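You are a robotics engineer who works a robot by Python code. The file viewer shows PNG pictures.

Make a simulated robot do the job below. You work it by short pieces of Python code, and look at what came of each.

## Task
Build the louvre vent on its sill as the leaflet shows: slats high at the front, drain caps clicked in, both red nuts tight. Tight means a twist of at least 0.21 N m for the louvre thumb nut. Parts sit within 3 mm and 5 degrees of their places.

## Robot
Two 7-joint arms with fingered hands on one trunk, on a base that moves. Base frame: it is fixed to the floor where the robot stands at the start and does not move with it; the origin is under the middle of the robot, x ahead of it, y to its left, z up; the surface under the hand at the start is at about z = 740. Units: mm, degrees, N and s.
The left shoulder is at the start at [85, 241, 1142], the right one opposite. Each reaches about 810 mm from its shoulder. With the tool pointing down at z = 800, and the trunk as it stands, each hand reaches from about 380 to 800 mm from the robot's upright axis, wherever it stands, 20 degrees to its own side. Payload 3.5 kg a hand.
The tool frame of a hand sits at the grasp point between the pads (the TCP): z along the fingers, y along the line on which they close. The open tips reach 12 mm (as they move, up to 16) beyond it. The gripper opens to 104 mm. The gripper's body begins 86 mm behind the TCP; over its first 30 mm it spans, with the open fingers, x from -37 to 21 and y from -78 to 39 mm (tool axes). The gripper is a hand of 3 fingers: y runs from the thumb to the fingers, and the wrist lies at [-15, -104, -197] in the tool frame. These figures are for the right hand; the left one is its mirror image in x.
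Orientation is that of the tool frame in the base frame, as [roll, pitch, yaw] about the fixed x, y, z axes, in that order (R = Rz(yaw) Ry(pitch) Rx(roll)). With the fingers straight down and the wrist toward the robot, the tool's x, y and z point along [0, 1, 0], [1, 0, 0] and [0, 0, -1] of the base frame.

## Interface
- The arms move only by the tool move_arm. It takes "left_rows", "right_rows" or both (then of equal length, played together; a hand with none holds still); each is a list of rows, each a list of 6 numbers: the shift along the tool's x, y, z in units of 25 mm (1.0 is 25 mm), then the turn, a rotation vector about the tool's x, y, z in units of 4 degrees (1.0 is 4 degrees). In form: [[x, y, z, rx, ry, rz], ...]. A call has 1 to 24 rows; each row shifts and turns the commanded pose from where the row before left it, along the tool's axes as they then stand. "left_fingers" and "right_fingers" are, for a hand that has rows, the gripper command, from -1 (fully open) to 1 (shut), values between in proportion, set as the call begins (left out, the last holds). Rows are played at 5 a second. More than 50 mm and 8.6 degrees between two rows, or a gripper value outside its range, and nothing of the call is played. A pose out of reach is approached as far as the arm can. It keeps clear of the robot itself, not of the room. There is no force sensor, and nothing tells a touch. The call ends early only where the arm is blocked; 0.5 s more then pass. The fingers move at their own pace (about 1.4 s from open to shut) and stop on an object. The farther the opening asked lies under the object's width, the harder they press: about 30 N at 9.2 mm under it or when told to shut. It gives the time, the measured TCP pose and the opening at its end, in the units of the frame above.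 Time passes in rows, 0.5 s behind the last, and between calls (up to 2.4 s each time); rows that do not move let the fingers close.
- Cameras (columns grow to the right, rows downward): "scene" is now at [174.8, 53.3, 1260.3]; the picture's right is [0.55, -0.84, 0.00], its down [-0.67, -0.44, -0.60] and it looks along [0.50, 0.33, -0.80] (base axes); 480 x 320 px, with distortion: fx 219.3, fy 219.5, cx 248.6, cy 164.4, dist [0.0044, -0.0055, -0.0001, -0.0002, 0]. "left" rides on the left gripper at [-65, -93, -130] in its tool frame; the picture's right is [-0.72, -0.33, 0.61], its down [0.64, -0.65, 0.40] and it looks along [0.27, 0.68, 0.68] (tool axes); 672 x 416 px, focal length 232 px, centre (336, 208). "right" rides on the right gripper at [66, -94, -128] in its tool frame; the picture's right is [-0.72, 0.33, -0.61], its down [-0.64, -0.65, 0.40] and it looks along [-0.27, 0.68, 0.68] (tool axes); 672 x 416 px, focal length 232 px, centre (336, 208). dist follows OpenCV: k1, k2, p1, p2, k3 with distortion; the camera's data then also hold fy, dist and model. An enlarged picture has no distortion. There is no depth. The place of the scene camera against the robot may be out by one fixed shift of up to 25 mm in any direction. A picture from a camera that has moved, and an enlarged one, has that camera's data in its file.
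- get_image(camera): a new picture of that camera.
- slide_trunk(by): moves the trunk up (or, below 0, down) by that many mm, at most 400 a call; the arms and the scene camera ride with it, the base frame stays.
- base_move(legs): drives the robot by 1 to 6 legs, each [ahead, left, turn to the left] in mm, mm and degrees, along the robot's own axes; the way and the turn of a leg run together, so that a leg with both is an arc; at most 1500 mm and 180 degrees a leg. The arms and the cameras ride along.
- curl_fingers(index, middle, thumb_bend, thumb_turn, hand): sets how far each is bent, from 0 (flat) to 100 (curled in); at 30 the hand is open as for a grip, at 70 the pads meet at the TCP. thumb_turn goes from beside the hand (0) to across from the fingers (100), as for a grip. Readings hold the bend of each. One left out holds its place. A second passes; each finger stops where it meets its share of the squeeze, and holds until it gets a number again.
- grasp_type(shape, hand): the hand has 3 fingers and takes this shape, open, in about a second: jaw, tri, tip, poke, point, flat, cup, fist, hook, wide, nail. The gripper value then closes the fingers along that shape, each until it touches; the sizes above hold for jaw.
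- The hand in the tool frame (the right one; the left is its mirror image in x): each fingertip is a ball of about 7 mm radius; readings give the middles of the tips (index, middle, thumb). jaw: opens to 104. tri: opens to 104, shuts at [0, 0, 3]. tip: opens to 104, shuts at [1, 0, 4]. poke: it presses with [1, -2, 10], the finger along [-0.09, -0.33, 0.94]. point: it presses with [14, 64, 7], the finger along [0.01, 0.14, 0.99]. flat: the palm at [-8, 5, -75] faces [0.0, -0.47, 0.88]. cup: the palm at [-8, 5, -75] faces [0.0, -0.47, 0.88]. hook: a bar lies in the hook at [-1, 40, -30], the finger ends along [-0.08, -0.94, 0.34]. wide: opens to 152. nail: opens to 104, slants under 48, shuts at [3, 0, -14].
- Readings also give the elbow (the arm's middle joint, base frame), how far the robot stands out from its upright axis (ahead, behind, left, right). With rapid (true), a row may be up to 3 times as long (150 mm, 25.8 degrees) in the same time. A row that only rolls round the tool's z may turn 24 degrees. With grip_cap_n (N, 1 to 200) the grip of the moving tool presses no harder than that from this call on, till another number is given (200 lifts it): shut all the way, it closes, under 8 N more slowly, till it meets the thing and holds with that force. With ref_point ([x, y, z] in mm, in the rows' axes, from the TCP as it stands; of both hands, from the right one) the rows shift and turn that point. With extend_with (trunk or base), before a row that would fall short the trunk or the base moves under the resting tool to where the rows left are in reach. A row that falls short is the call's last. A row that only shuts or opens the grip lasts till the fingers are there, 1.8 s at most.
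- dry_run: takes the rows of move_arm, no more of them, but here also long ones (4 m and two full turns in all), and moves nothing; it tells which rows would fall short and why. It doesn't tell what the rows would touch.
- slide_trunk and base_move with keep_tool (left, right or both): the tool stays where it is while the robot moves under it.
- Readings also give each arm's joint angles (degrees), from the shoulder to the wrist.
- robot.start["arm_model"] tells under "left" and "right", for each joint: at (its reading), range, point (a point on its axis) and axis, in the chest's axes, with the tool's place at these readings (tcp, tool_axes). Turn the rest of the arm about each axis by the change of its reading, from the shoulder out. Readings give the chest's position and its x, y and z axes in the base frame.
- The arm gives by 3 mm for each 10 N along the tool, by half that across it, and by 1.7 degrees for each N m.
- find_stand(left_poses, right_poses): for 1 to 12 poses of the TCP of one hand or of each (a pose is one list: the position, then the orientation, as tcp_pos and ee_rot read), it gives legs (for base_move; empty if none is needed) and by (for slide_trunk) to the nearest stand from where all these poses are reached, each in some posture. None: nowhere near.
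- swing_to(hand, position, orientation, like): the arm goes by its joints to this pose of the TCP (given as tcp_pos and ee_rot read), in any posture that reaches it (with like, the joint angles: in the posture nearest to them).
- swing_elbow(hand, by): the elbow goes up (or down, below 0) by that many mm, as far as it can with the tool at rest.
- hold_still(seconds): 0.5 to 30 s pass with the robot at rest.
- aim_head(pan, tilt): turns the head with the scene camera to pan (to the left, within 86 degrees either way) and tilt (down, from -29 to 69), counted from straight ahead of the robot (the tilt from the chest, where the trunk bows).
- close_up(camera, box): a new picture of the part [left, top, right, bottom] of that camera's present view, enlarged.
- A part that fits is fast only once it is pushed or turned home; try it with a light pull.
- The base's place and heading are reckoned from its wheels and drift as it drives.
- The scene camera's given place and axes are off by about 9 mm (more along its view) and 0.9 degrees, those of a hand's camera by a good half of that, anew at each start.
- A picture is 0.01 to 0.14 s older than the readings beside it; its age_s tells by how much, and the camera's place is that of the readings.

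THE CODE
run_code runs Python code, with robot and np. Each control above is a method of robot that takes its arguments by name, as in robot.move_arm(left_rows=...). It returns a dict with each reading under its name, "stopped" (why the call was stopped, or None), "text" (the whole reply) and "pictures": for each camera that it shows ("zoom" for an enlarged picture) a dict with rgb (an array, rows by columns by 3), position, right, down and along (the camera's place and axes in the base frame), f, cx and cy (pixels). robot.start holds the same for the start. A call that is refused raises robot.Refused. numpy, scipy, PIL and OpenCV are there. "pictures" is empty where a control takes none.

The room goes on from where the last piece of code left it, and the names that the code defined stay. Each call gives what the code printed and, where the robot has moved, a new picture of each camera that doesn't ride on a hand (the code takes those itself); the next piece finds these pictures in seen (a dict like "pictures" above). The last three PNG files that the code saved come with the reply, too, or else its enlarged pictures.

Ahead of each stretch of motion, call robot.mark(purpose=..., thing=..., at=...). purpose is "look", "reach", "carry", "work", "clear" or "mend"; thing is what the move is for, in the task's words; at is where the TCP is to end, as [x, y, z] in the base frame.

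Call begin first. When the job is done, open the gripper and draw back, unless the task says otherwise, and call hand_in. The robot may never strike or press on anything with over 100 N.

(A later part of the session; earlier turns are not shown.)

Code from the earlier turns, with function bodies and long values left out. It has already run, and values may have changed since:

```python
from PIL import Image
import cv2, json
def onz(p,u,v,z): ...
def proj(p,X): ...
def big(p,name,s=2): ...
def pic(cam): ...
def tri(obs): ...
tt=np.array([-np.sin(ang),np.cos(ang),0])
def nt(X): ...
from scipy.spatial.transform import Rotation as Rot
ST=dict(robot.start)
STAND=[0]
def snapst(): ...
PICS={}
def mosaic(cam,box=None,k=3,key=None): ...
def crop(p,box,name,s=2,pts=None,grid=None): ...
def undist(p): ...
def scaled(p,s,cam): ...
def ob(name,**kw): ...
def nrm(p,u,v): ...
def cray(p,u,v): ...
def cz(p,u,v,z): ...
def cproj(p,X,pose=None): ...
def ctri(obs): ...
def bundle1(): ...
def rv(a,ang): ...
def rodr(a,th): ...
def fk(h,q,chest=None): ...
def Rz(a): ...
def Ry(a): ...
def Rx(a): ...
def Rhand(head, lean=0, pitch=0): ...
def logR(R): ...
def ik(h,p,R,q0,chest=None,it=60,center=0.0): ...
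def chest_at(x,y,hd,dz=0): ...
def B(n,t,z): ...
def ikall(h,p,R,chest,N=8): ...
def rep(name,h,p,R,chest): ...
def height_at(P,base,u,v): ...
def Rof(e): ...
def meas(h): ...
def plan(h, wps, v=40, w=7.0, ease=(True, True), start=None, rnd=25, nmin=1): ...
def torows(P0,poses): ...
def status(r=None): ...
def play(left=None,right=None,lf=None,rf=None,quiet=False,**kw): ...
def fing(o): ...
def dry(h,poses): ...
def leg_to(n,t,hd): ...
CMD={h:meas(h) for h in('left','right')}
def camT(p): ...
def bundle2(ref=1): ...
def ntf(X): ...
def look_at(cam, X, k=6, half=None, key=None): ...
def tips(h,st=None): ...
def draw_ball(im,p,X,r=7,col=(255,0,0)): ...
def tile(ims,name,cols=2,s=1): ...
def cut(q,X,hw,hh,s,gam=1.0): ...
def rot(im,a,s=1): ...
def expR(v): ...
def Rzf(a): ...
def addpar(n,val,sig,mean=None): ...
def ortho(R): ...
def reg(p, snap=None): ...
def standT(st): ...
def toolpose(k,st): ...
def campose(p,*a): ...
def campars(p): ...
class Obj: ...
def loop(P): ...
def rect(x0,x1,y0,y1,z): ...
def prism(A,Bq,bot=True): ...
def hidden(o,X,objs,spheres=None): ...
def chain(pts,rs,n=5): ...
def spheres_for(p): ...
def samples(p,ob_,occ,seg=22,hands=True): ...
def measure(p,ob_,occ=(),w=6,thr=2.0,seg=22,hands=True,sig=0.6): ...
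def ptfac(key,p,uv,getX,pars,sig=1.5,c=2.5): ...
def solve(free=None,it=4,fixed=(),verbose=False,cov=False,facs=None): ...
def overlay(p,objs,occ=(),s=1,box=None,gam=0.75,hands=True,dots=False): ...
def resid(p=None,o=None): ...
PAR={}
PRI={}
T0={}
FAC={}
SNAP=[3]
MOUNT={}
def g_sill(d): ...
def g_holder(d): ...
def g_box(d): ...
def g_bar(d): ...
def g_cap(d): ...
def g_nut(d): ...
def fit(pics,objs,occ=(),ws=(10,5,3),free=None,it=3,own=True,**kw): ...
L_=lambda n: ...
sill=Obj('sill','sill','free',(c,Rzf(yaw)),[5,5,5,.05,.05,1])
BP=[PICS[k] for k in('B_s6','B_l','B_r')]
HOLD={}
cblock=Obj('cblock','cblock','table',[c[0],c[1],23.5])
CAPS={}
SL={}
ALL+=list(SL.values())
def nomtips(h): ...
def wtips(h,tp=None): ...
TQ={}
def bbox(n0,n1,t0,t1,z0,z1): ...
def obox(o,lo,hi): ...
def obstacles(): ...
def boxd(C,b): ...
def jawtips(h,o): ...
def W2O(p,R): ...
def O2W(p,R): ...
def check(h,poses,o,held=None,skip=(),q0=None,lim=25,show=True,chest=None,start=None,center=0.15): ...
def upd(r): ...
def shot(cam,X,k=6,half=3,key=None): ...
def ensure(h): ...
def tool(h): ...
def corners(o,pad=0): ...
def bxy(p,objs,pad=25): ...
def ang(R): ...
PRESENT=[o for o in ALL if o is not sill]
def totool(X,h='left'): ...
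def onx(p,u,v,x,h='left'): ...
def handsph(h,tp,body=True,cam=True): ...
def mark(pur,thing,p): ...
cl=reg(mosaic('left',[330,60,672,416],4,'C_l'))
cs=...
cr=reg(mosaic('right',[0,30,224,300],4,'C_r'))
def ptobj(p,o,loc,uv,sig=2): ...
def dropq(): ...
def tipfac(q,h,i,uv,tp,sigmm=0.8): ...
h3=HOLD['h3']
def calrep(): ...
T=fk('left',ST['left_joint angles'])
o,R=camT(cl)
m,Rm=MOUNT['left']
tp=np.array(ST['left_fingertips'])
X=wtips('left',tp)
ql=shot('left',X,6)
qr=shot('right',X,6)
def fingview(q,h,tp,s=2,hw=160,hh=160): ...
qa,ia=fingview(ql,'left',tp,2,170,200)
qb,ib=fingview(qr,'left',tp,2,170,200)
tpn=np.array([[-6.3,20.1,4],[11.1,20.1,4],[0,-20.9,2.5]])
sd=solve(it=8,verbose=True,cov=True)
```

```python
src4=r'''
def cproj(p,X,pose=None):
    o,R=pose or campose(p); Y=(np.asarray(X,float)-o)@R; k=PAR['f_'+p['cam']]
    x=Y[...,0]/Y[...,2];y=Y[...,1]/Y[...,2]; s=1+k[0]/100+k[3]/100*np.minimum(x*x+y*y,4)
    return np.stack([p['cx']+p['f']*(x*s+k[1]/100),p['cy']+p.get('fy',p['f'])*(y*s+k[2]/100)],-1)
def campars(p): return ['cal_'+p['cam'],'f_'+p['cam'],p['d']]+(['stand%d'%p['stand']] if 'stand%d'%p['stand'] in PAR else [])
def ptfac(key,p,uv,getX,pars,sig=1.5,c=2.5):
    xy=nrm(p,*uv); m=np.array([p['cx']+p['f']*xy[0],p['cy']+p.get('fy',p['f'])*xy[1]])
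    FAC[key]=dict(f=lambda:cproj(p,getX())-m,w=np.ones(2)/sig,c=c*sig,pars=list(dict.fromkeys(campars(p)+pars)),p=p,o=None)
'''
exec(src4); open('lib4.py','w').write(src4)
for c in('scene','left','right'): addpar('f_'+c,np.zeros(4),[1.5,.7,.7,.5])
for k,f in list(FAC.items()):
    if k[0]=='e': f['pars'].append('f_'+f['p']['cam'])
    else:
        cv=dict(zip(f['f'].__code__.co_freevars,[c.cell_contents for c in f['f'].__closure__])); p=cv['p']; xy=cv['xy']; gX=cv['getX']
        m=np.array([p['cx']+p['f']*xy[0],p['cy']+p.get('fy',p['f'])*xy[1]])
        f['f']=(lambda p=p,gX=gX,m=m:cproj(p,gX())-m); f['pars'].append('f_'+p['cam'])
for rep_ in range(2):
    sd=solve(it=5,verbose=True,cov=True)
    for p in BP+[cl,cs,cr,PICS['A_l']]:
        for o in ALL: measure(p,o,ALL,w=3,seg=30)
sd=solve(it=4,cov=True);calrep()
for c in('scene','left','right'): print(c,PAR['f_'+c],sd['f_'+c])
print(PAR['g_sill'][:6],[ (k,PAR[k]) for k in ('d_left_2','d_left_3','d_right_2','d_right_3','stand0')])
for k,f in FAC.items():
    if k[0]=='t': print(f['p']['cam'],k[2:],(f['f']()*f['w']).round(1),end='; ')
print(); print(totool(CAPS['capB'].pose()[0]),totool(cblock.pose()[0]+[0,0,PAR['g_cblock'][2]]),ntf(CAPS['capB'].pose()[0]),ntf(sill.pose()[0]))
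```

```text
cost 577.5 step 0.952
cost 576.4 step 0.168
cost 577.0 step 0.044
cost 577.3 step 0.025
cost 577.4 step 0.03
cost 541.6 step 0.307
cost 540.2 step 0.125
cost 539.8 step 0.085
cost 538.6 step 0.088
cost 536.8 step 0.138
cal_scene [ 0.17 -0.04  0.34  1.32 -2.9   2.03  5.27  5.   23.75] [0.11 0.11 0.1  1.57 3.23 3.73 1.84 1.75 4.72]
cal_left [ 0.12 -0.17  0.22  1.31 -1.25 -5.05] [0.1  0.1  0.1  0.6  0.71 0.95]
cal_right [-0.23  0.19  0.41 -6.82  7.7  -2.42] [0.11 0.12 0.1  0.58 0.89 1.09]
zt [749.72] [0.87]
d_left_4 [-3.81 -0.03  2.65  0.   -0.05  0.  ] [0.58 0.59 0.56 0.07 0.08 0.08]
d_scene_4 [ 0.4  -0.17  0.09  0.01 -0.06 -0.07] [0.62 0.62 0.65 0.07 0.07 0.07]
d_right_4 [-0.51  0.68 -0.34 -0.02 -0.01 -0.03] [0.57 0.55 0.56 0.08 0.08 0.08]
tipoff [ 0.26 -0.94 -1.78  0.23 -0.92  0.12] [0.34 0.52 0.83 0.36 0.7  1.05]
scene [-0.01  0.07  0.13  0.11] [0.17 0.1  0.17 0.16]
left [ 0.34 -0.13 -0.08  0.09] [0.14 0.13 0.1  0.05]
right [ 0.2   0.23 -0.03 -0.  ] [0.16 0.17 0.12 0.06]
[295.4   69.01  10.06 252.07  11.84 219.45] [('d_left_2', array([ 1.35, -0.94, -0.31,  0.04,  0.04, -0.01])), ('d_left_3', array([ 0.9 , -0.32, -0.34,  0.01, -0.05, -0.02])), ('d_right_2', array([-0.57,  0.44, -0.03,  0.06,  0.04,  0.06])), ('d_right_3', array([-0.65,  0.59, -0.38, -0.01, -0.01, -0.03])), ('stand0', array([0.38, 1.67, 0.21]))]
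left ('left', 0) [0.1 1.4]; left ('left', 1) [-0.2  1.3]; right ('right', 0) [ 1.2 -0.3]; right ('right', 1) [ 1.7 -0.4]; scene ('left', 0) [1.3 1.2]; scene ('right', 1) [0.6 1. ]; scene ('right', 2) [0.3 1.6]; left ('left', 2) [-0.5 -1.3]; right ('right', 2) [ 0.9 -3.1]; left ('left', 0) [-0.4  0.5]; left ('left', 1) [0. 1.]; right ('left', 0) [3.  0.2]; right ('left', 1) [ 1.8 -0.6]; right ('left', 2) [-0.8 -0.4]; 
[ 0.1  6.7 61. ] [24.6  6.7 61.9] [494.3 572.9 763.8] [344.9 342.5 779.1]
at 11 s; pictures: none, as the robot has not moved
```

```python
for c in('scene','left','right'): addpar('f_'+c,np.zeros(4),[1e-4]*4)
for k in PAR:
    if k.startswith('d_left') or k.startswith('d_right'): PRI[k]=(np.zeros(6),np.array([2.0]*3+[.13]*3))
s_=open('lib1.py').read().replace("[.6]*3+[.09]*3","[2.5]*3+[.15]*3"); i=s_.index('def reg('); j=s_.index('def standT'); exec(s_[i:j]); open('lib4.py','a').write(s_[i:j])
sd=solve(it=6,cov=True);calrep()
print(PAR['g_sill'][:6],[ (k,PAR[k]) for k in ('d_left_2','d_left_3','d_right_2','d_right_3','stand0')])
print(totool(CAPS['capB'].pose()[0]),totool(cblock.pose()[0]+[0,0,PAR['g_cblock'][2]]),ntf(CAPS['capB'].pose()[0]),ntf(sill.pose()[0]))
mark('reach','drain cap',CAPS['capB'].pose()[0]+[0,0,10])
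r=upd(robot.slide_trunk(by=-30)); print(r['text'])
```

```text
cal_scene [ 0.32 -0.07  0.29  0.72 -2.31 -0.15  8.    7.18 20.32] [0.08 0.13 0.12 1.61 3.23 3.66 2.04 2.01 4.77]
cal_left [ 0.08 -0.23  0.19  2.24  0.76 -1.77] [0.11 0.09 0.12 0.71 0.74 1.05]
cal_right [-0.17  0.15  0.41 -7.25  8.48 -0.6 ] [0.12 0.11 0.12 0.68 1.06 1.13]
zt [751.05] [0.91]
d_left_4 [-6.84 -1.15  5.42 -0.02 -0.06  0.01] [0.95 0.97 0.91 0.08 0.08 0.08]
d_scene_4 [ 0.16 -0.16 -0.02  0.01 -0.01 -0.03] [0.64 0.63 0.65 0.07 0.07 0.08]
d_right_4 [-2.9   2.52 -1.09 -0.04 -0.01 -0.02] [1.03 0.92 0.96 0.09 0.09 0.08]
tipoff [ 0.26 -0.92 -1.25  0.3  -0.36  0.43] [0.35 0.53 0.86 0.37 0.7  1.07]
[293.63  68.59   9.96 250.66  11.76 217.79] [('d_left_2', array([ 1.91, -3.05,  0.34,  0.07, -0.01, -0.05])), ('d_left_3', array([ 0.52, -1.59,  0.08, -0.01, -0.01,  0.03])), ('d_right_2', array([-1.42,  2.17, -0.43,  0.07,  0.02,  0.03])), ('d_right_3', array([-2.96,  2.39, -1.17, -0.01,  0.  , -0.02])), ('stand0', array([-3.54,  4.15,  0.24]))]
[ 0.9  7.8 62.6] [25.2  7.8 63.4] [492.2 573.8 765.1] [343.9 344.5 780.2]
time_s: 11.6
left_tcp_pos: [221.2, 720.2, 793.3]
left_ee_rot: [180.0, 0.0, 113.4]
left_opening: 26.6
left_shape: jaw
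left_bend: [60.0, 60.0, 59.0, 100.0]
left_fingertips: [[-6.7, 19.7, 4.1], [11.2, 19.9, 3.7], [-0.3, -21.0, 2.1]]
left_joint angles: [-61.0, 136.7, 33.2, 77.6, 81.3, -18.6, 49.2]
left_elbow: [-103.5, 647.3, 1154.9]
right_tcp_pos: [255.5, 376.5, 1065.7]
right_ee_rot: [-180.0, 0.1, 113.4]
right_opening: 103.4
right_shape: jaw
right_bend: [30.0, 30.0, 30.0, 97.0]
right_fingertips: [[6.7, 58.8, 3.2], [-11.3, 59.4, 4.1], [0.3, -58.8, 2.8]]
right_joint angles: [97.8, -3.9, -54.4, 86.0, 40.3, -115.2, 64.2]
right_elbow: [214.9, 94.1, 1105.2]
trunk travel left (down, up): [-210.0, 544.0]
robot x, y, heading: [-226.1, 120.5, 23.3]
stands out: [706.0, 240.0, 510.0, 301.0]
chest position: [-156.4, 148.5, 1116.4]
chest axes: [[0.8972, 0.3883, -0.2106], [-0.3972, 0.9177, 0.0], [0.1932, 0.0837, 0.9776]]
head pan, tilt: [23.9, 45.9]
at 12 s; pictures: scene
```

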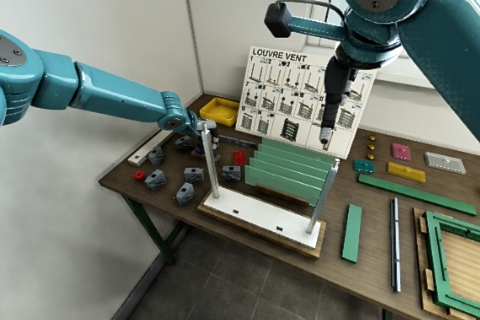

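```python
for h in('left','right'): CMD[h]=(CMD[h][0]+[0,0,-30],CMD[h][1])
def recenter():
    for k in PAR:
        if k[:2] in('g_','o_','zt','L_'):
            m,s=PRI[k]; s=s.copy(); m=m.copy()
            if k[0]=='o' and len(s)==6: m[:3]=PAR[k][:3]; s[:3]=np.maximum(s[:3],40)
            else: m=PAR[k].copy(); s=np.where(s>1e-3,np.maximum(s,np.abs(m)*0.1 if k[0]=='g' else 40),s)
            PRI[k]=(m,s)
recenter()
for k in PAR:
    if k.startswith('d_left') or k.startswith('d_right'): PRI[k]=(np.zeros(6),np.array([.8]*3+[.11]*3))
sd=solve(it=8,verbose=True,cov=True); recenter(); sd=solve(it=4,cov=True); calrep()
for k in PAR:
    if k[:2] in('g_','d_','st'): print(k,PAR[k])
for k,f in FAC.items():
    if k[0]=='t': print(f['p']['cam'],k[2:],(f['f']()*f['w']).round(1),end='; ')
for o in ALL: print(o.name,ntf(o.pose()[0]),end='; ')
```

```text
cost 503.7 step 17.332
cost 492.2 step 0.274
cost 489.6 step 0.046
cost 489.5 step 0.022
cost 489.4 step 0.022
cost 489.3 step 0.021
cost 489.2 step 0.019
cost 489.1 step 0.016
cal_scene [ 0.33 -0.02  0.37  1.1  -3.05  2.16  4.47  2.09 22.54] [0.07 0.1  0.1  1.54 3.23 3.63 1.85 1.73 4.74]
cal_left [ 0.15 -0.21  0.26  3.18  0.92 -0.98] [0.09 0.08 0.09 0.58 0.7  1.1 ]
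cal_right [-0.23  0.23  0.48 -7.77 10.9   0.83] [0.1  0.09 0.09 0.54 0.89 1.11]
zt [740.63] [1.35]
tipoff [-0.12 -0.17 -0.42  0.09 -0.13  0.96] [0.33 0.54 0.97 0.36 0.71 1.1 ]
stand0 [ 4.07 -0.94  0.18]
d_scene_2 [ 0.    0.16 -0.07  0.01  0.02  0.04]
d_left_2 [ 0.62 -0.56  0.04  0.06  0.   -0.02]
d_right_2 [-0.22  0.06  0.13  0.02  0.    0.04]
d_scene_0 [-0.3   0.21  0.2   0.01  0.03  0.04]
d_scene_1 [-0.12  0.24 -0.02  0.02  0.05  0.03]
d_scene_3 [ 0.29 -0.09 -0.03 -0.01 -0.04 -0.06]
d_left_3 [-0.51 -0.06 -0.25 -0.02 -0.    0.02]
d_right_3 [ 0.15 -0.18 -0.17  0.01  0.01 -0.02]
g_sill [299.87  70.05  10.18 256.    12.02 222.5    3.2    9.14  60.   -21.9   16.     8.98 328.    95.86  14.   239.  ]
g_holder [ 25.95  25.92  14.03  10.96   7.01  41.53   6.54  35.24  20.78   3.02   5.13  18.99 -26.88  18.49  28.77]
g_cblock [31.97 99.96 13.48]
g_cap [13.64 27.41  9.71  8.   15.    9.  ]
g_nut [15.09  5.59 17.71  7.    4.  ]
g_bar [ 40.02 299.96  15.66 255.96  13.11  13.08]
g_slat [  3.61 232.    74.52]
d_left_4 [-0.37  0.55  0.22 -0.02 -0.04 -0.  ]
d_scene_4 [ 0.35 -0.29  0.03  0.   -0.03 -0.06]
d_right_4 [ 0.15  0.   -0.05 -0.02 -0.01 -0.03]
left ('left', 0) [0.3 0.2]; left ('left', 1) [-0.1  0.2]; right ('right', 0) [0.5 0.3]; right ('right', 1) [1.2 0.3]; scene ('left', 0) [-0.6  0.9]; scene ('right', 1) [-1.1  0.3]; scene ('right', 2) [-0.9  0.2]; left ('left', 2) [-0.  -1.1]; right ('right', 2) [ 0.3 -1.6]; left ('left', 0) [ 0.1 -0.7]; left ('left', 1) [0.3 0.2]; right ('left', 0) [1.1 0.2]; right ('left', 1) [ 0.  -0.5]; right ('left', 2) [-1.8 -0.5]; sill [349.3 341.1 770.4]; h7 [421.3 741.3 740.6]; h1 [510.1 692.9 740.6]; h2 [558.9 609.4 740.6]; h6 [336.3 672.5 740.6]; h4 [400.3 576.6 740.6]; h5 [327.6 559.9 740.6]; h3 [453.2 475.1 740.6]; cblock [501.5 599.8 740.6];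 bar [524.5 803.  740.6]; capA [501.8 624.7 754.9]; capB [501.3 574.9 755. ]; nutF [337.  738.9 740.6]; nutB [585.5 751.7 740.6]; slat1 [446.3 310.1 746.7]; slat2 [480.  309.7 746.5]; slat3 [514.2 309.4 746.5]; slat4 [548.  309.1 746.6]; slat5 [582.3 308.9 746.5];
at 12 s; pictures: none, as the robot has not moved
```

```python
s_=open('lib1.py').read().replace("[.6]*3+[.09]*3","[.7]*3+[.1]*3"); i=s_.index('def reg('); j=s_.index('def standT'); exec(s_[i:j]); open('lib4.py','a').write(s_[i:j])
g=PAR['g_sill'].copy(); g[[0,1,3,4,8,9,10,11]]=[300,70,256,12,60,-22,16,9]; s=PRI['g_sill'][1].copy(); s[[0,1,3,4,8,9,10,11]]=0.1; PRI['g_sill']=(g,s)
PRI['tipoff']=(np.zeros(6),np.array([.3,.3,.7,.4,.7,1.2]))
dl=reg(mosaic('left',[300,130,580,400],5,'D_l')); ds=reg(mosaic('scene',[130,110,340,260],6,'D_s'))
fit([dl,ds],ALL,ws=(10,5,3),free=[dl['d'],ds['d']],seg=30)
sd=solve(it=4,cov=True); calrep()
P=PICS['B_s']; zt=PAR['zt'][0]
print('bench NL',ntf(cz(P,319,553,zt)),'edge',ntf(cz(P,600,672,zt)),'leaf TL',ntf(ctri([('B_s',(757,162)),('B_l',(64,179))])[0]),ntf(L_('leafL')),ntf(L_('leafR')),'rack',ntf(L_('rackNL')),'stud',ntf(L_('studL')),ntf(cz(P,615,293,zt)))
print('rail',ntf(cz(PICS['B_s6'],456,143,zt+15)),ntf(cz(PICS['B_s6'],822,228,zt+15)),'tray',ntf(cz(PICS['B_s6'],497,38,zt+25)),ntf(cz(PICS['B_s6'],675,88,zt+25)),'red tile',ntf(cz(PICS['B_s6'],727,297,zt+20)))
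print(totool(CAPS['capB'].pose()[0]),totool(cblock.pose()[0]+[0,0,PAR['g_cblock'][2]]),ang(CAPS['capB'].pose()[1]),ang(sill.pose()[1]),tool('left')[0]-CMD['left'][0],np.degrees(logR(tool('left')[1]@CMD['left'][1].T)))
Image.fromarray(overlay(dl,ALL,box=[0,150,800,900],s=1.3)).save('a.png')
```

```text
cal_scene [ 0.34  0.03  0.4   1.18 -3.01  2.27  4.36  2.06 22.28] [0.06 0.09 0.09 1.51 3.22 3.62 1.73 1.67 4.68]
cal_left [ 0.12 -0.25  0.32  3.16  1.14 -0.69] [0.08 0.07 0.08 0.5  0.55 0.84]
cal_right [-0.26  0.25  0.51 -7.84 11.2   1.18] [0.09 0.09 0.09 0.53 0.77 0.87]
zt [740.04] [0.87]
tipoff [-0.16 -0.04 -0.24  0.1  -0.07  0.87] [0.26 0.29 0.63 0.36 0.54 0.89]
d_left_5 [-0.68  0.62  0.78  0.15  0.1   0.1 ] [0.41 0.43 0.38 0.06 0.06 0.06]
d_scene_5 [-0.02 -0.32  0.01 -0.   -0.05 -0.04] [0.52 0.51 0.52 0.06 0.06 0.06]
bench NL [275.2 853.3 740. ] edge [272.7 494.4 740. ] leaf TL [ 831.2  570.1 1003.9] [678.3 570.7 746.6] [675.  154.5 746.5] rack [437.4 390.1 763.2] stud [ 351.5  468.6 1012.9] [889.3 851.6 740. ]
rail [602.6 717.1 755. ] [618.4 460.6 755. ] tray [708.4 748.6 765. ] [703.3 603.3 765. ] red tile [534.9 487.  760. ]
[ 2.3 10.3 38.7] [27.2 10.4 39.6] [-0.   -0.01 -0.69] [-0.03  0.02 -0.63] [-0.64  0.2   0.57] [0.18 0.1  0.16]
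at 12 s; pictures: a.png
```

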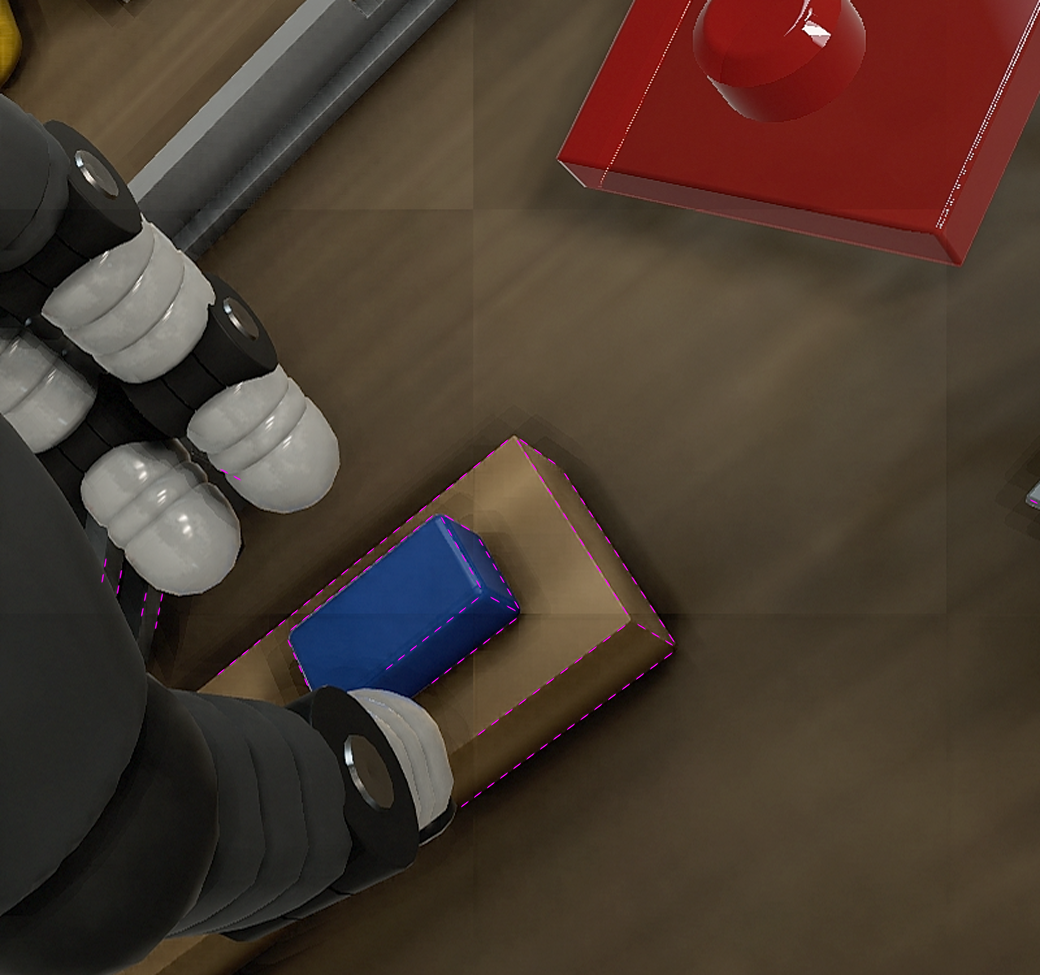

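```python
s_=open('lib3.py').read()
s_=s_.replace("bbox(267,875,-1000,847,","bbox(272,892,-1000,852,").replace("bbox(-1500,900,852,1000","bbox(-1500,900,857,1000").replace("bbox(872,1000,-1500","bbox(890,1000,-1500").replace("bbox(820,900,-1500,620,900,1000)","bbox(835,900,-1500,620,890,1000)")
s_=s_.replace("[-35,-148,-10],[35,148,0]","[-35,-150,-10],[35,150,0]").replace("[-47,-161,-29],[47,161,-10]","[-48,-164,-30],[48,164,-10]").replace("241]","244]").replace("bbox(583,613,460,716","bbox(595,626,459,718").replace("bbox(685,790,595,750","bbox(700,810,598,754").replace("bbox(495,555,458,518","bbox(505,565,457,517").replace("bbox(428,585,232,394","bbox(436,595,228,392").replace("B(740+3,366,883-2)","B(754+3,362,875-2)").replace("[4,205,148.]","[4,209,151.]").replace("[-25.5,-11,0],[25.5,11,41]","[-26,-11,0],[26,11,42]")
i=s_.index('def obstacles'); j=s_.index('def boxd'); exec(s_[i:j]); open('lib4.py','a').write(s_[i:j])
def jawtips(h,o):
    s=1 if h=='right' else -1; z=3.7
    return np.array([[6*s,o/2+7,z],[-11*s,o/2+7,z],[0,-o/2-7.5,z-1.3]])
HD=23.7+ang(sill.pose()[1])[2]; Rc=Rhand(HD)
def cmdfor(h,p,R):
    # commanded pose that brings the true tool to (p,R), from the present offset
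    o,Ro=tool(h); a,Ra=W2O(o,Ro); b,Rb=W2O(p,R)
    return CMD[h][0]+(b-a), Rb@Ra.T@CMD[h][1]
c=CAPS['capB'].pose()[0].copy(); c[2]=zt+14
g=cmdfor('left',c+Rc@np.array([-1.5,0,-11.0]),Rc)
path=plan('left',[(g[0]+[0,0,13],g[1]),g],v=12,rnd=4)
check('left',path,26,lim=15); t=dry('left',path); print(t)
if t.startswith('every'):
    play(left=path); play(left=[CMD['left']]*3,lf=1,grip_cap_n=14); print(ST['left_fingertips'])
```

```text
left 5 rows; ikerr 0.3; margin 2 (j1 row 1); q [-64, 144, 24, 70, 96, -10, 42] elb [189, 605, 1147]; cblock 1(finger,4), h2_rib 4(finger,4), capB 5(thumb,4), h2 8(finger,4), table 13(finger,4)
every row is in reach
left fingertips at the last pose, as now bent (base frame): [[251.0, 728.0, 761.0], [244.0, 744.0, 761.0], [211.0, 717.0, 762.0]]
left tcp [228.4 725.9 764.3] err [-1.5 -0.3 -0.2] [0.18 0.09 0.09] open 26.6 elb [ 181.  619. 1136.] q [-66, 140, 33, 71, 87, -15, 44]
right tcp [ 255.9  376.6 1065.2] err [ 0.2 -1.  -1.1] [-0.09 -0.04  0.  ] open 103.4 elb [ 235.   -0. 1105.] q [98, -4, -54, 86, 40, -115, 64]
left tcp [230.  726.  765.9] err [ 0.1 -0.2  1.4] [0.22 0.   0.09] open 14.2 elb [ 181.  619. 1136.] q [-66, 140, 33, 71, 87, -15, 44]
right tcp [ 256.8  377.4 1065.9] err [ 1.1 -0.2 -0.4] [-0.09 -0.04  0.  ] open 103.4 elb [ 235.   -0. 1105.] q [98, -4, -54, 86, 40, -115, 64]
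[[-6.4, 14.3, 4.1], [11.0, 16.5, 4.4], [0.3, -15.3, 3.8]]
at 15 s; pictures: scene
```

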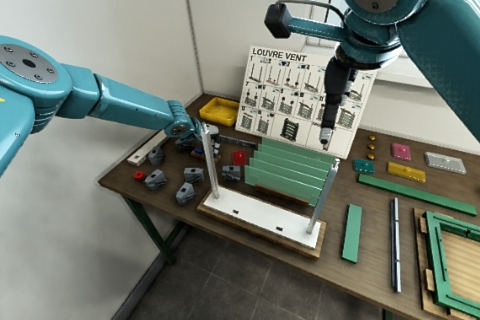

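```python
X=corners(CAPS['capB'])
el=shot('left',np.vstack([X,corners(cblock)[[0,1,4,5]],corners(HOLD['h3'])]),5,10); er=shot('right',np.vstack([X,corners(cblock),corners(HOLD['h3'])]),6,5)
fit([el,er],[o for o in ALL if o.name!='capB'],ALL,ws=(10,5,3),free=[el['d'],er['d']],seg=30)
print(tool('left')[0]-CMD['left'][0],totool(CAPS['capB'].pose()[0]))
cB=CAPS['capB']
tile([overlay(el,[cB,cblock],ALL,2,bxy(el,[cB],110)),overlay(er,[cB,cblock],ALL,2,bxy(er,[cB],110))],'a.png')
```

```text
[ 0.35  0.99 -0.37] [ 1.2 -1.2  9.7]
at 15 s; pictures: a.png
```

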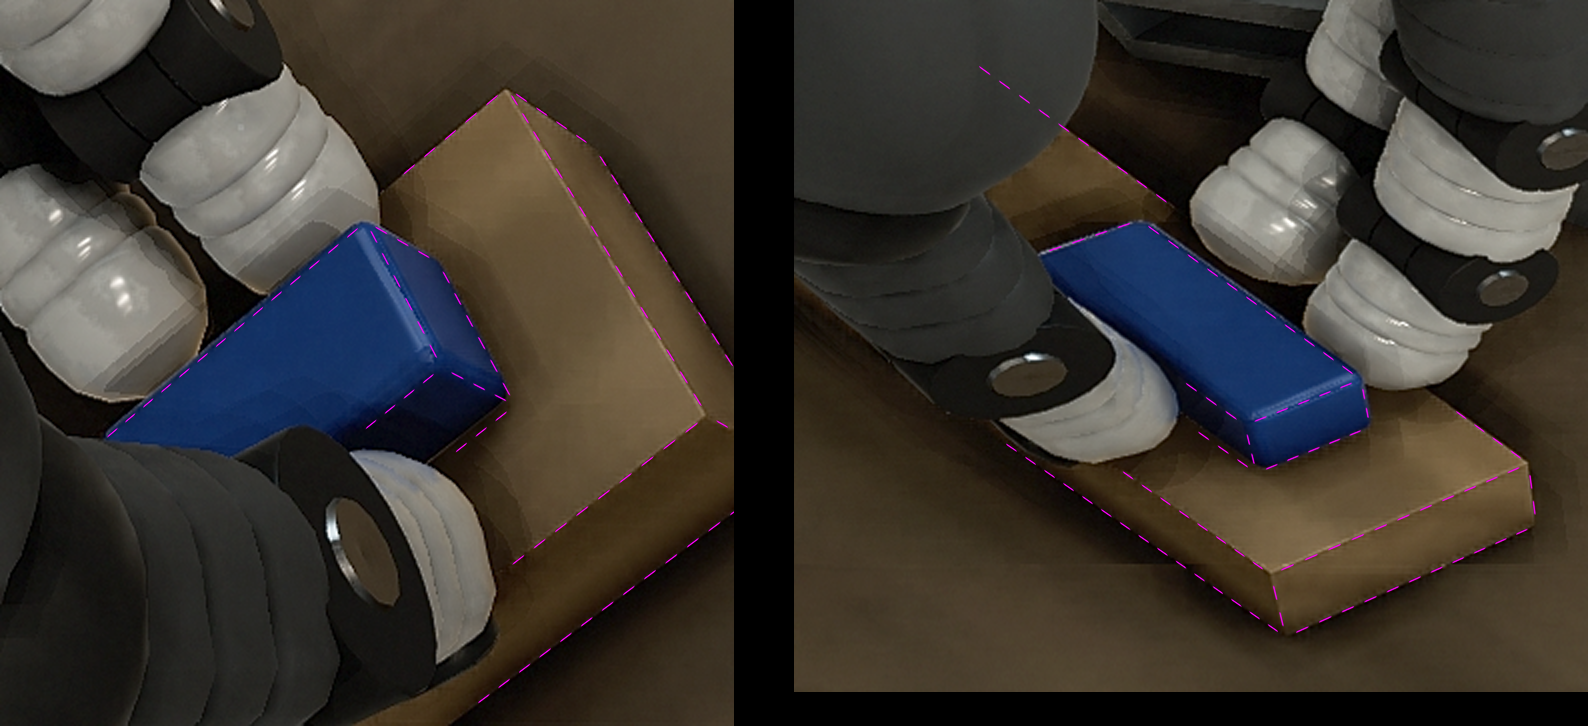

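```python
mark('carry','drain cap',sill.pose()[0]+sill.pose()[1]@np.array([-22,60,11]))
p,R=CMD['left']
play(left=[(p+[0,0,1.2],R),(p+[0,0,2.4],R),(p+[0,0,3],R),(p+[0,0,3],R)],lf=1,grip_cap_n=20); print(ST['left_fingertips'])
el=shot('left',X,6,10); er=shot('right',X,6,5)
tile([overlay(el,[cblock],ALL,2,bxy(el,[cB],110)),overlay(er,[cblock],ALL,2,bxy(er,[cB],110))],'a.png')
```

```text
left tcp [230.  725.8 766. ] err [ 0.1 -0.4 -1.5] [0.22 0.   0.09] open 12.9 elb [ 177.  619. 1136.] q [-66, 140, 33, 71, 86, -15, 45]
right tcp [ 257.2  377.7 1065.7] err [ 1.5  0.1 -0.6] [-0.13  0.05 -0.  ] open 103.4 elb [ 235.   -0. 1105.] q [98, -4, -54, 86, 40, -115, 64]
[[-6.4, 14.3, 4.1], [11.0, 16.5, 4.4], [0.3, -15.3, 3.8]]
at 16 s; pictures: scene, a.png
```

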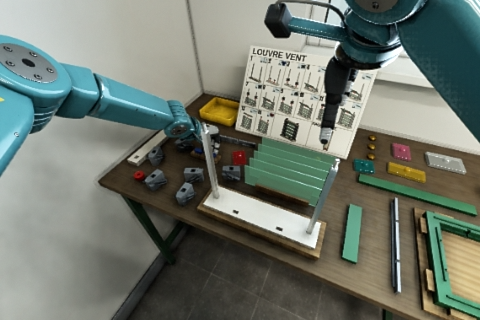

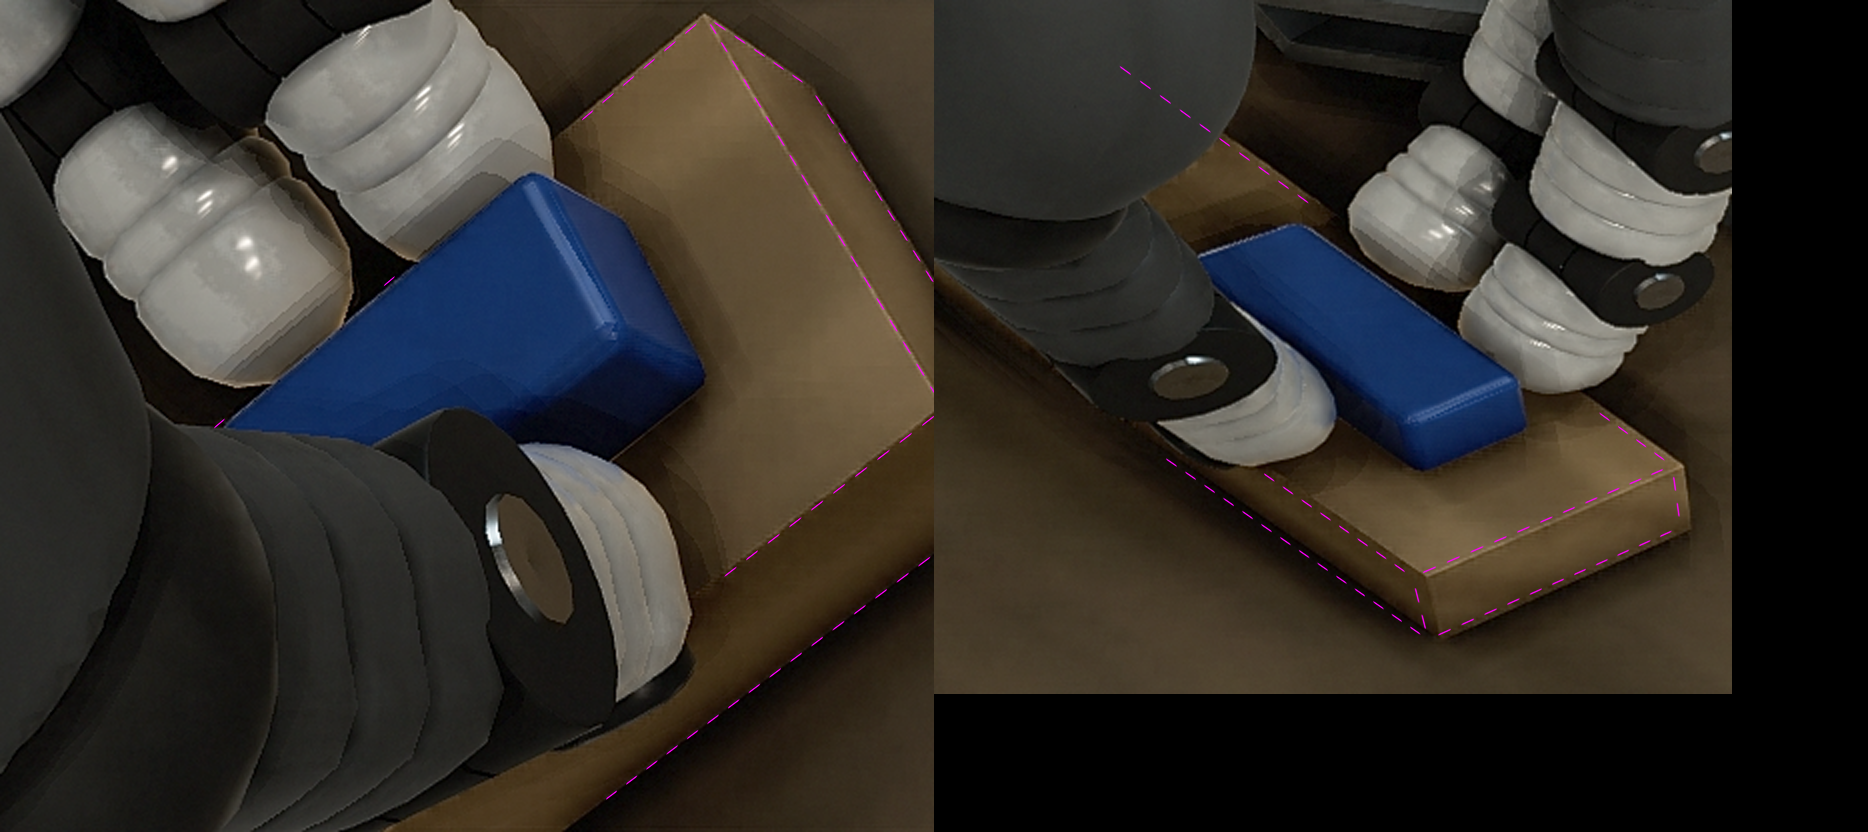

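```python
PRESENT.remove(cB); ALL.remove(cB)
p,R=CMD['left']
heldcap=np.array([[x,y,z] for x in(-13,16) for y in(-8,7) for z in(0,11)]+[[1,0,21]],float)
up=[(p+[0,0,d],R) for d in(3,8,15,24)]
back=plan('left',[(p+[0,0,60]+8*tt,R),(B(330,640,875),R)],start=up[-1],ease=(False,True))
q,_=check('left',up+back,14,heldcap,skip=('cblock',)); print(dry('left',up+back))
hole=lambda s:sill.pose()[0]+sill.pose()[1]@np.array([-22,60*s,0])
def swingsim(h,q0,q1,o,held=None,n=16,lim=45):
    poses=[];O=obstacles();best={};C0,r0=handsph(h,jawtips(h,o)); t,Rs=standT(STAND[0]); Pz=[]
    for s in np.linspace(0,1,n):
        P,R,pts,_=fk(h,q0*(1-s)+q1*s); Pz.append(P); ca,ra=chain([pts[5],pts[4],pts[3],pts[1]],[48,45,58,58],6)
        C=np.vstack([P+C0@R.T,ca]+([P+held@R.T] if held is not None else []))@Rs.T+t; r=np.r_[r0,ra,np.zeros(0 if held is None else len(held))]
        for k,b in O.items(): best[k]=min(best.get(k,1e9),(boxd(C,b)-r).min())
    print(np.array([nt(x) for x in Pz[::3]]).astype(int).tolist(),{k:round(v) for k,v in best.items() if v<lim})
for tgt in (B(240,600,870),B(235,520,860),B(240,420,850)):
    for a,q1,pts in ikall('left',tgt,R,None,10)[:2]:
        print(nt(tgt),round(a),q1.round(),nt(pts[3])); swingsim('left',q,q1,14,heldcap)
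```

```text
left 11 rows; ikerr 1.6; margin 2 (j1 row 0); q [21, 94, -19, 114, 70, -45, 32] elb [-36, 741, 1128]; table 8(held,0), h2_rib 11(finger,0), h2 14(finger,0), capA 21(finger,0)
every row is in reach
left fingertips at the last pose, as now bent (base frame): [[60.0, 718.0, 871.0], [56.0, 735.0, 871.0], [30.0, 712.0, 872.0]]
[240. 600. 870.] 8 [ 47. 109. -55. 136.  55. -37.  54.] [ -91.  732. 1185.]
[[330, 640, 875], [317, 631, 875], [301, 623, 875], [283, 616, 873], [262, 609, 872], [240, 600, 870]] {}
[240. 600. 870.] 8 [-18.  58.  37. 136.  58. -76.  24.] [-114.  706.  978.]
[[330, 640, 875], [323, 597, 868], [311, 572, 866], [294, 565, 868], [271, 576, 869], [240, 600, 870]] {}
at 16 s; pictures: scene
```

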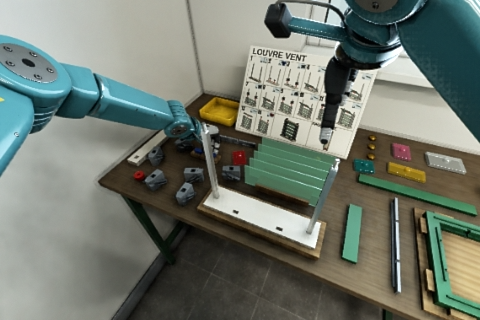

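```python
play(left=up+back)
el=shot('left',tool('left')[0]+[0,0,-8],6,10)
capH=Obj('capB_h','cap','hand',([1.2,-0.7,10.7],Rc.T@cB.pose()[1]),[2,2,2,4,4,4],ref=(el['d'],1))
PAR['g_cap'][:3]=[14,28,10]; PRI['g_cap']=(PAR['g_cap'].copy(),np.array([1e-4]*6))
Image.fromarray(overlay(el,[capH],[],2)).save('a.png')
rest=plan('left',[(B(285,560,850),R),(B(285,420,830),R),(hole(1)+[0,0,35],R)])
check('left',rest,14,heldcap); print(dry('left',rest))
```

```text
left tcp [ 44.6 718.  875.2] err [-0.3 -0.7  0.2] [ 0.22  0.   -0.01] open 11.3 elb [ -45.  736. 1065.] q [0, 81, 11, 114, 66, -58, 26]
right tcp [ 256.5  377.1 1066.2] err [ 0.8 -0.5 -0.1] [-0.09 -0.04  0.  ] open 103.4 elb [ 236.   -0. 1106.] q [97, -4, -55, 86, 40, -115, 64]
left 9 rows; ikerr 0.0; margin 5 (j4 row 5); q [51, 51, -55, 127, 28, -84, 62] elb [82, 656, 962]; sill 14(held,8), postL 16(finger,5), board 24(held,8)
every row is in reach
left fingertips at the last pose, as now bent (base frame): [[152.0, 499.0, 801.0], [147.0, 514.0, 802.0], [129.0, 494.0, 803.0]]
at 18 s; pictures: scene, a.png
```

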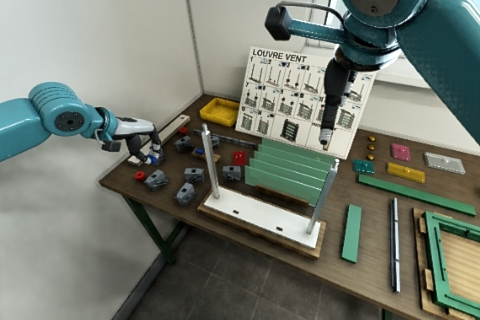

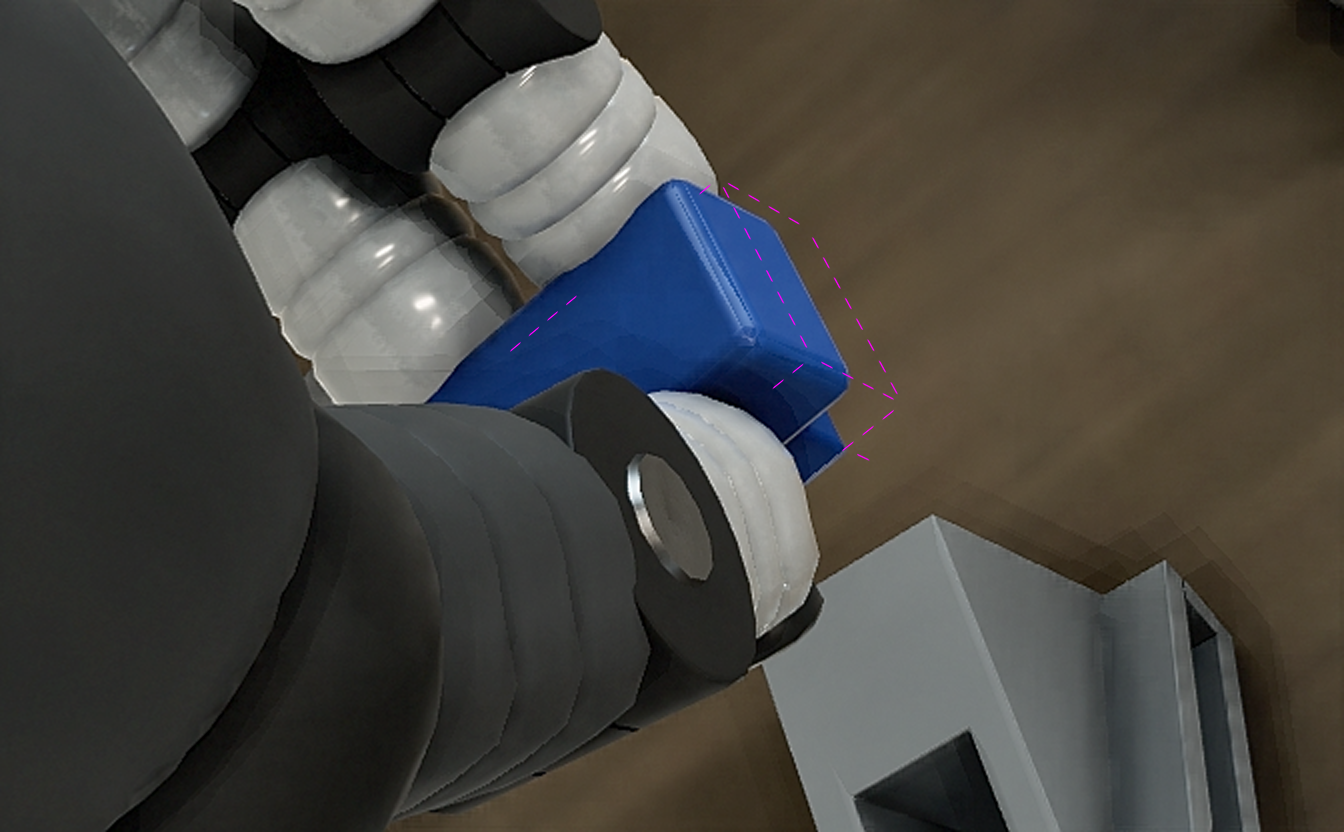

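```python
rest=plan('left',[(B(283,560,850),R),(B(283,420,830),R),(hole(1)+[0,0,33]+R@[-2.5,0,0],R)])
play(left=rest); print(ST['left_fingertips'])
Xs=np.vstack([hole(1),hole(-1),hole(1)+[0,0,45],sill.pose()[0]+sill.pose()[1]@[35,128,30],sill.pose()[0]+sill.pose()[1]@[-48,150,-10]])
fl=reg(mosaic('left',[330,150,672,416],5)); fs=shot('scene',Xs,6,8); fr=shot('right',Xs,5,8)
def inhand(o,h,name=None):
    o.ref=(ensure(h),STAND[0])
capH.ref=(fl['d'],1)
fit([fl,fs,fr],[sill],ALL+[capH],ws=(10,5,3),free=[fl['d'],fs['d'],fr['d']],seg=30)
tile([overlay(p_,[capH,sill],[],s_,bxy(p_,[capH],pad)) for p_,s_,pad in((fl,2,90),(fs,4,50),(fr,2,100))],'a.png',3)
```

```text
left tcp [140.8 496.9 804. ] err [0.5 0.1 1.2] [ 0.12 -0.04  0.09] open 11.1 elb [ 61. 620. 903.] q [37, 40, -37, 127, 22, -90, 49]
right tcp [ 256.6  377.5 1066. ] err [ 0.9 -0.1 -0.3] [-0.09 -0.04  0.  ] open 103.4 elb [ 236.   -0. 1106.] q [97, -4, -55, 86, 40, -115, 64]
[[-4.7, 12.7, 4.2], [11.7, 12.6, 3.2], [-0.1, -10.8, 2.5]]
at 21 s; pictures: scene
```

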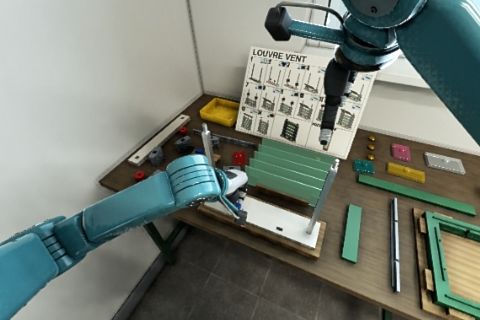

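```python
print([np.round(bxy(p_,[capH],pad)) for p_,pad in((fl,90),(fs,50),(fr,100))],[p_['rgb'].shape for p_ in(fl,fs,fr)],Image.open('a.png').size)
def view(p,X,objs,mm=30,size=560,occ=(),gam=.7,hands=True):
    # square view round a 3D point; returns picture with model edges
    o,R=campose(p); X=np.asarray(X,float); d=X-o; D=np.linalg.norm(d); z=d/D; x=np.cross(z,[0,0,1.]); x/=np.linalg.norm(x); y=np.cross(z,x)
    Rv=np.stack([x,y,z],1); f=size/2/mm*D
    Kv=np.array([[f,0,size/2-.5],[0,f,size/2-.5],[0,0,1]]); K=np.array([[p['f'],0,p['cx']-.5],[0,p['f'],p['cy']-.5],[0,0,1]])
    Hm=Kv@Rv.T@R@np.linalg.inv(K); im=cv2.warpPerspective((255*(p['rgb']/255.)**gam).astype(np.uint8),Hm,(size,size),flags=cv2.INTER_CUBIC)
    for ob_ in objs:
        r=samples(p,ob_,list(occ)+list(objs),10,hands)
        if r is None: continue
        U=cv2.perspectiveTransform((r[2]-.5).reshape(-1,1,2),Hm).reshape(-1,3,2)
        for u in U:
            if abs(u).max()>3000: continue
            a=u[0]*.72+u[2]*.28; b_=u[0]*.28+u[2]*.72
            cv2.line(im,tuple((a*16).round().astype(int)),tuple((b_*16).round().astype(int)),(255,0,255),1,cv2.LINE_AA,4)
    VIEW.append((p,np.linalg.inv(Hm))); del VIEW[:-6]
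    return im
VIEW=[]
def unview(k,u,v):
    p,Hi=VIEW[k]; a=Hi@np.array([u-.5,v-.5,1]); return p,a[:2]/a[2]+.5
Xc=hole(1)+[0,0,17]
tile([view(p_,Xc,[capH,sill],28,500) for p_ in(fl,fs,fr)],'b.png',3)
```

```text
[array([-102.,  341.,  290.,  726.]), array([163., 119., 338., 281.]), array([ 89., 246., 501., 579.])] [(1330, 1710, 3), (382, 562, 3), (720, 821, 3)] (2478, 768)
at 21 s; pictures: b.png
```

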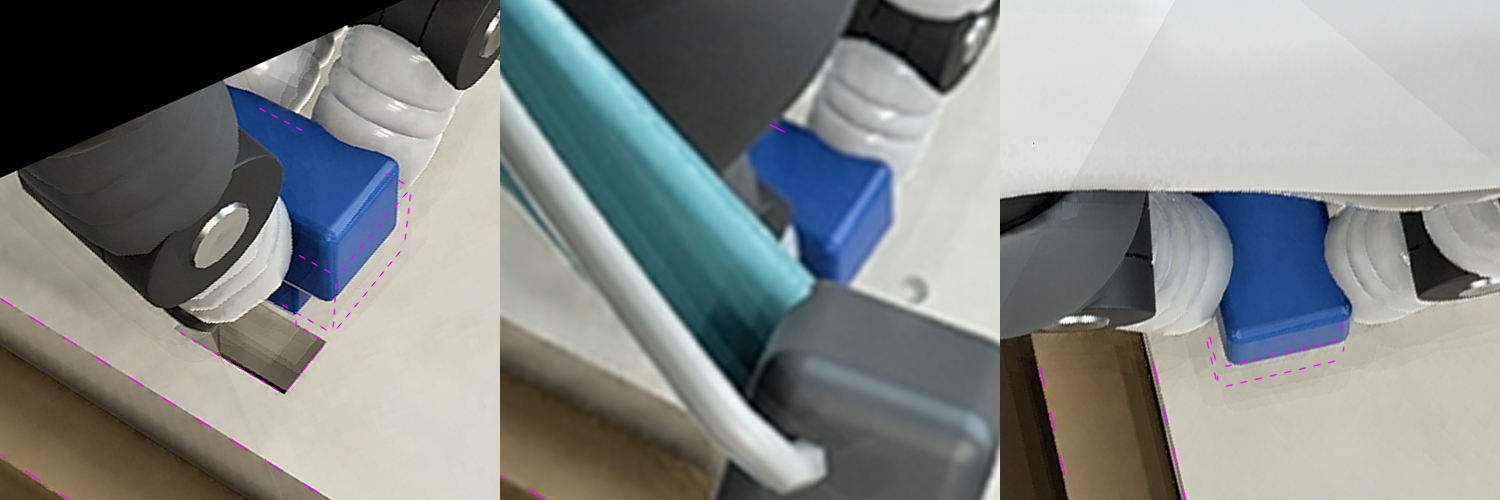

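```python
def pv(k,o,loc,u,v,sig=2):
    p,uv=unview(k,u,v); ptobj(p,o,loc,uv,sig)
a,b,h_=6.7,13.7,9.7
for k,loc,u,v in[(-3,(-a,-b,h_),334,236),(-3,(a,-b,h_),396,166),(-3,(-a,-b,.3),334,301),(-3,(a,-b,.3),398,218),(-2,(-a,-b,h_),340,231),(-2,(a,-b,h_),392,170),(-2,(-a,-b,.3),340,283),(-2,(a,-b,.3),393,222),(-1,(-a,-b,h_),223,332),(-1,(a,-b,h_),351,309),(-1,(-a,-b,.3),228,365),(-1,(a,-b,.3),346,343)]: pv(k,capH,loc,u,v)
solve([capH.pn],it=5); print(PAR[capH.pn])
PAR['g_cap'][:3]=[13.7,27.7,9.8]
fit([fl,fs,fr],[capH],[sill],ws=(4,3),seg=12); sd_=solve([capH.pn],cov=True); print(PAR[capH.pn],sd_)
def insill(o):
    p,R=o.pose() if hasattr(o,'pose') else o; ps,Rs=sill.pose(); return ((p-ps)@Rs).round(2),Rot.from_matrix(Rs.T@R).as_euler('xyz',degrees=True).round(2)
print(insill(capH),insill(tool('left')))
p_,uv=unview(-3,298,312); o,d=cray(p_,*uv); pc,Rc_=capH.pose(); o=(o-pc)@Rc_; d=d@Rc_
print('stem corner for x=-4.3:',o+d*(-4.3-o[0])/d[0])
tile([view(p_,Xc,[capH,sill],22,500,hands=False) for p_ in(fl,fs,fr)],'b.png',3)
```

```text
[ 2.09 -0.01  9.35 -6.13  3.14  0.81]
[ 2.25  0.05  9.32 -5.37  3.09  0.96] {'o_capB_h': array([0.07, 0.11, 0.13, 0.38, 0.42, 0.3 ])}
(array([-21.52,  59.37,  23.6 ]), array([-5.42,  3.07,  0.71])) (array([-21.59,  57.13,  32.92]), array([179.94,   0.07,  89.96]))
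stem corner for x=-4.3: [-4.3  -7.89 -7.43]
at 21 s; pictures: b.png
```

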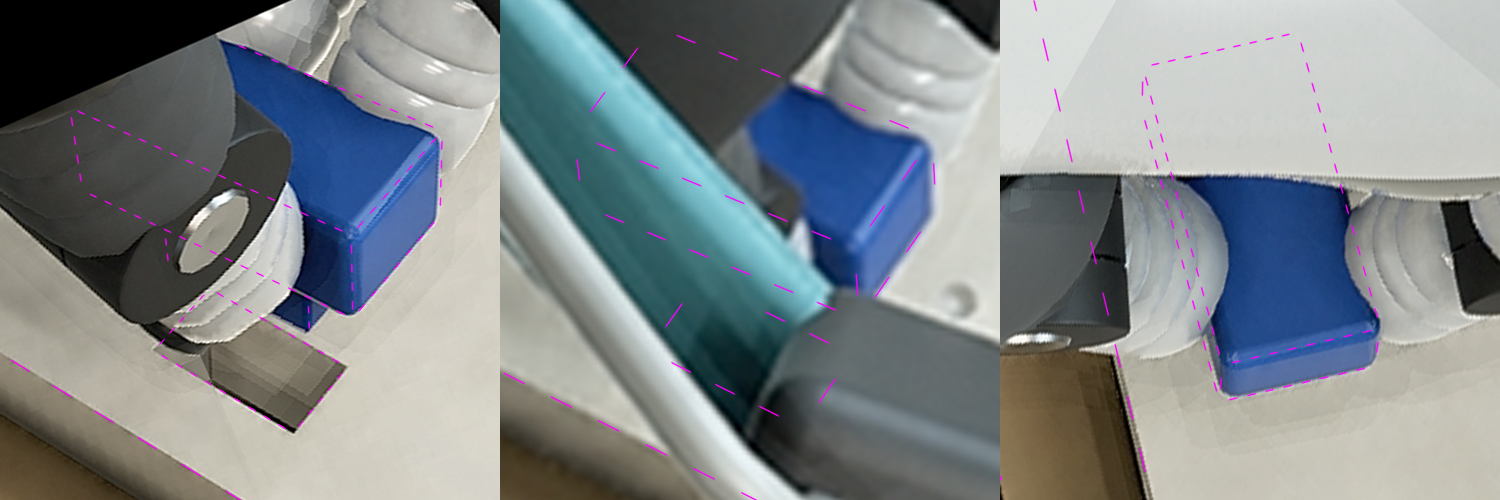

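```python
def toolfor(o,p,R):
    v=PAR[o.pn]; Rl=o.R0@expR(v[3:]); Rt=R@Rl.T; return p-Rt@v[:3],Rt
def onsill(loc,R=np.eye(3)):
    ps,Rs=sill.pose(); return ps+Rs@np.array(loc,float),Rs@R
def cmdobj(h,o,p,R): return cmdfor(h,*toolfor(o,p,R))
tg=lambda z:cmdobj('left',capH,*onsill([-22,60,z]))
t0_=tg(0); at=lambda z:(t0_[0]+[0,0,z],t0_[1])
path=plan('left',[at(14)],v=10,w=3.5)+[at(z) for z in(11.5,9,6.5,4,2,1)]
check('left',path,11,lim=20); print(dry('left',path))
mark('carry','drain cap',t0_[0])
play(left=path)
def relook(h,X,objs,cams=('left','scene','right'),ks=None,half=8,occ=None,ws=(10,5,3)):
    ps=[]
    for c in cams:
        p=shot(c,X,(ks or {}).get(c,6 if c=='scene' else 5),half); ps.append(p)
    fit(ps,objs,occ if occ is not None else ALL,ws=ws,free=[p['d'] for p in ps],seg=30); return ps
Xs=np.array([onsill(x)[0] for x in([-22,60,25],[-35,20,0],[-40,90,0],[35,20,0],[35,90,0])])
ps=relook('left',Xs,[sill],occ=ALL+[capH])
capH.ref=(ensure('left'),1); print('before',insill(capH))
fit(ps,[capH],[sill],ws=(8,4,3),seg=12); print(insill(capH),PAR[capH.pn],insill(tool('left')))
tile([view(p_,hole(1)+[0,0,5],[capH,sill],22,500) for p_ in ps],'b.png',3)
```

```text
left 10 rows; ikerr 0.0; margin 16 (j4 row 3); q [47, 47, -57, 127, 17, -86, 60] elb [78, 642, 939]; sill -1(finger,9), board 9(finger,9)
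every row is in reach
left fingertips at the last pose, as now bent (base frame): [[152.0, 496.0, 776.0], [147.0, 512.0, 779.0], [129.0, 492.0, 778.0]]
left tcp [140.3 495.  787. ] err [ 0.8 -1.2  7. ] [ 0.05 -0.3  -0.12] open 11.0 elb [ 56. 614. 896.] q [36, 39, -42, 127, 13, -90, 49]
right tcp [ 255.7  375.2 1067.2] err [ 0.  -2.4  0.9] [-0.09 -0.04  0.  ] open 103.4 elb [ 236.   -0. 1106.] q [97, -4, -55, 86, 40, -115, 64]
before (array([-21.76,  59.21,   7.19]), array([-0.14, -0.29, -0.29]))
(array([-21.32,  59.57,  22.37]), array([-6.62,  1.95,  1.38])) [  4.02   1.36  -5.72 -11.84   5.26   2.83] (array([-22.41,  56.12,  16.24]), array([176.65,  -5.26,  88.98]))
at 23 s; pictures: scene, b.png
```

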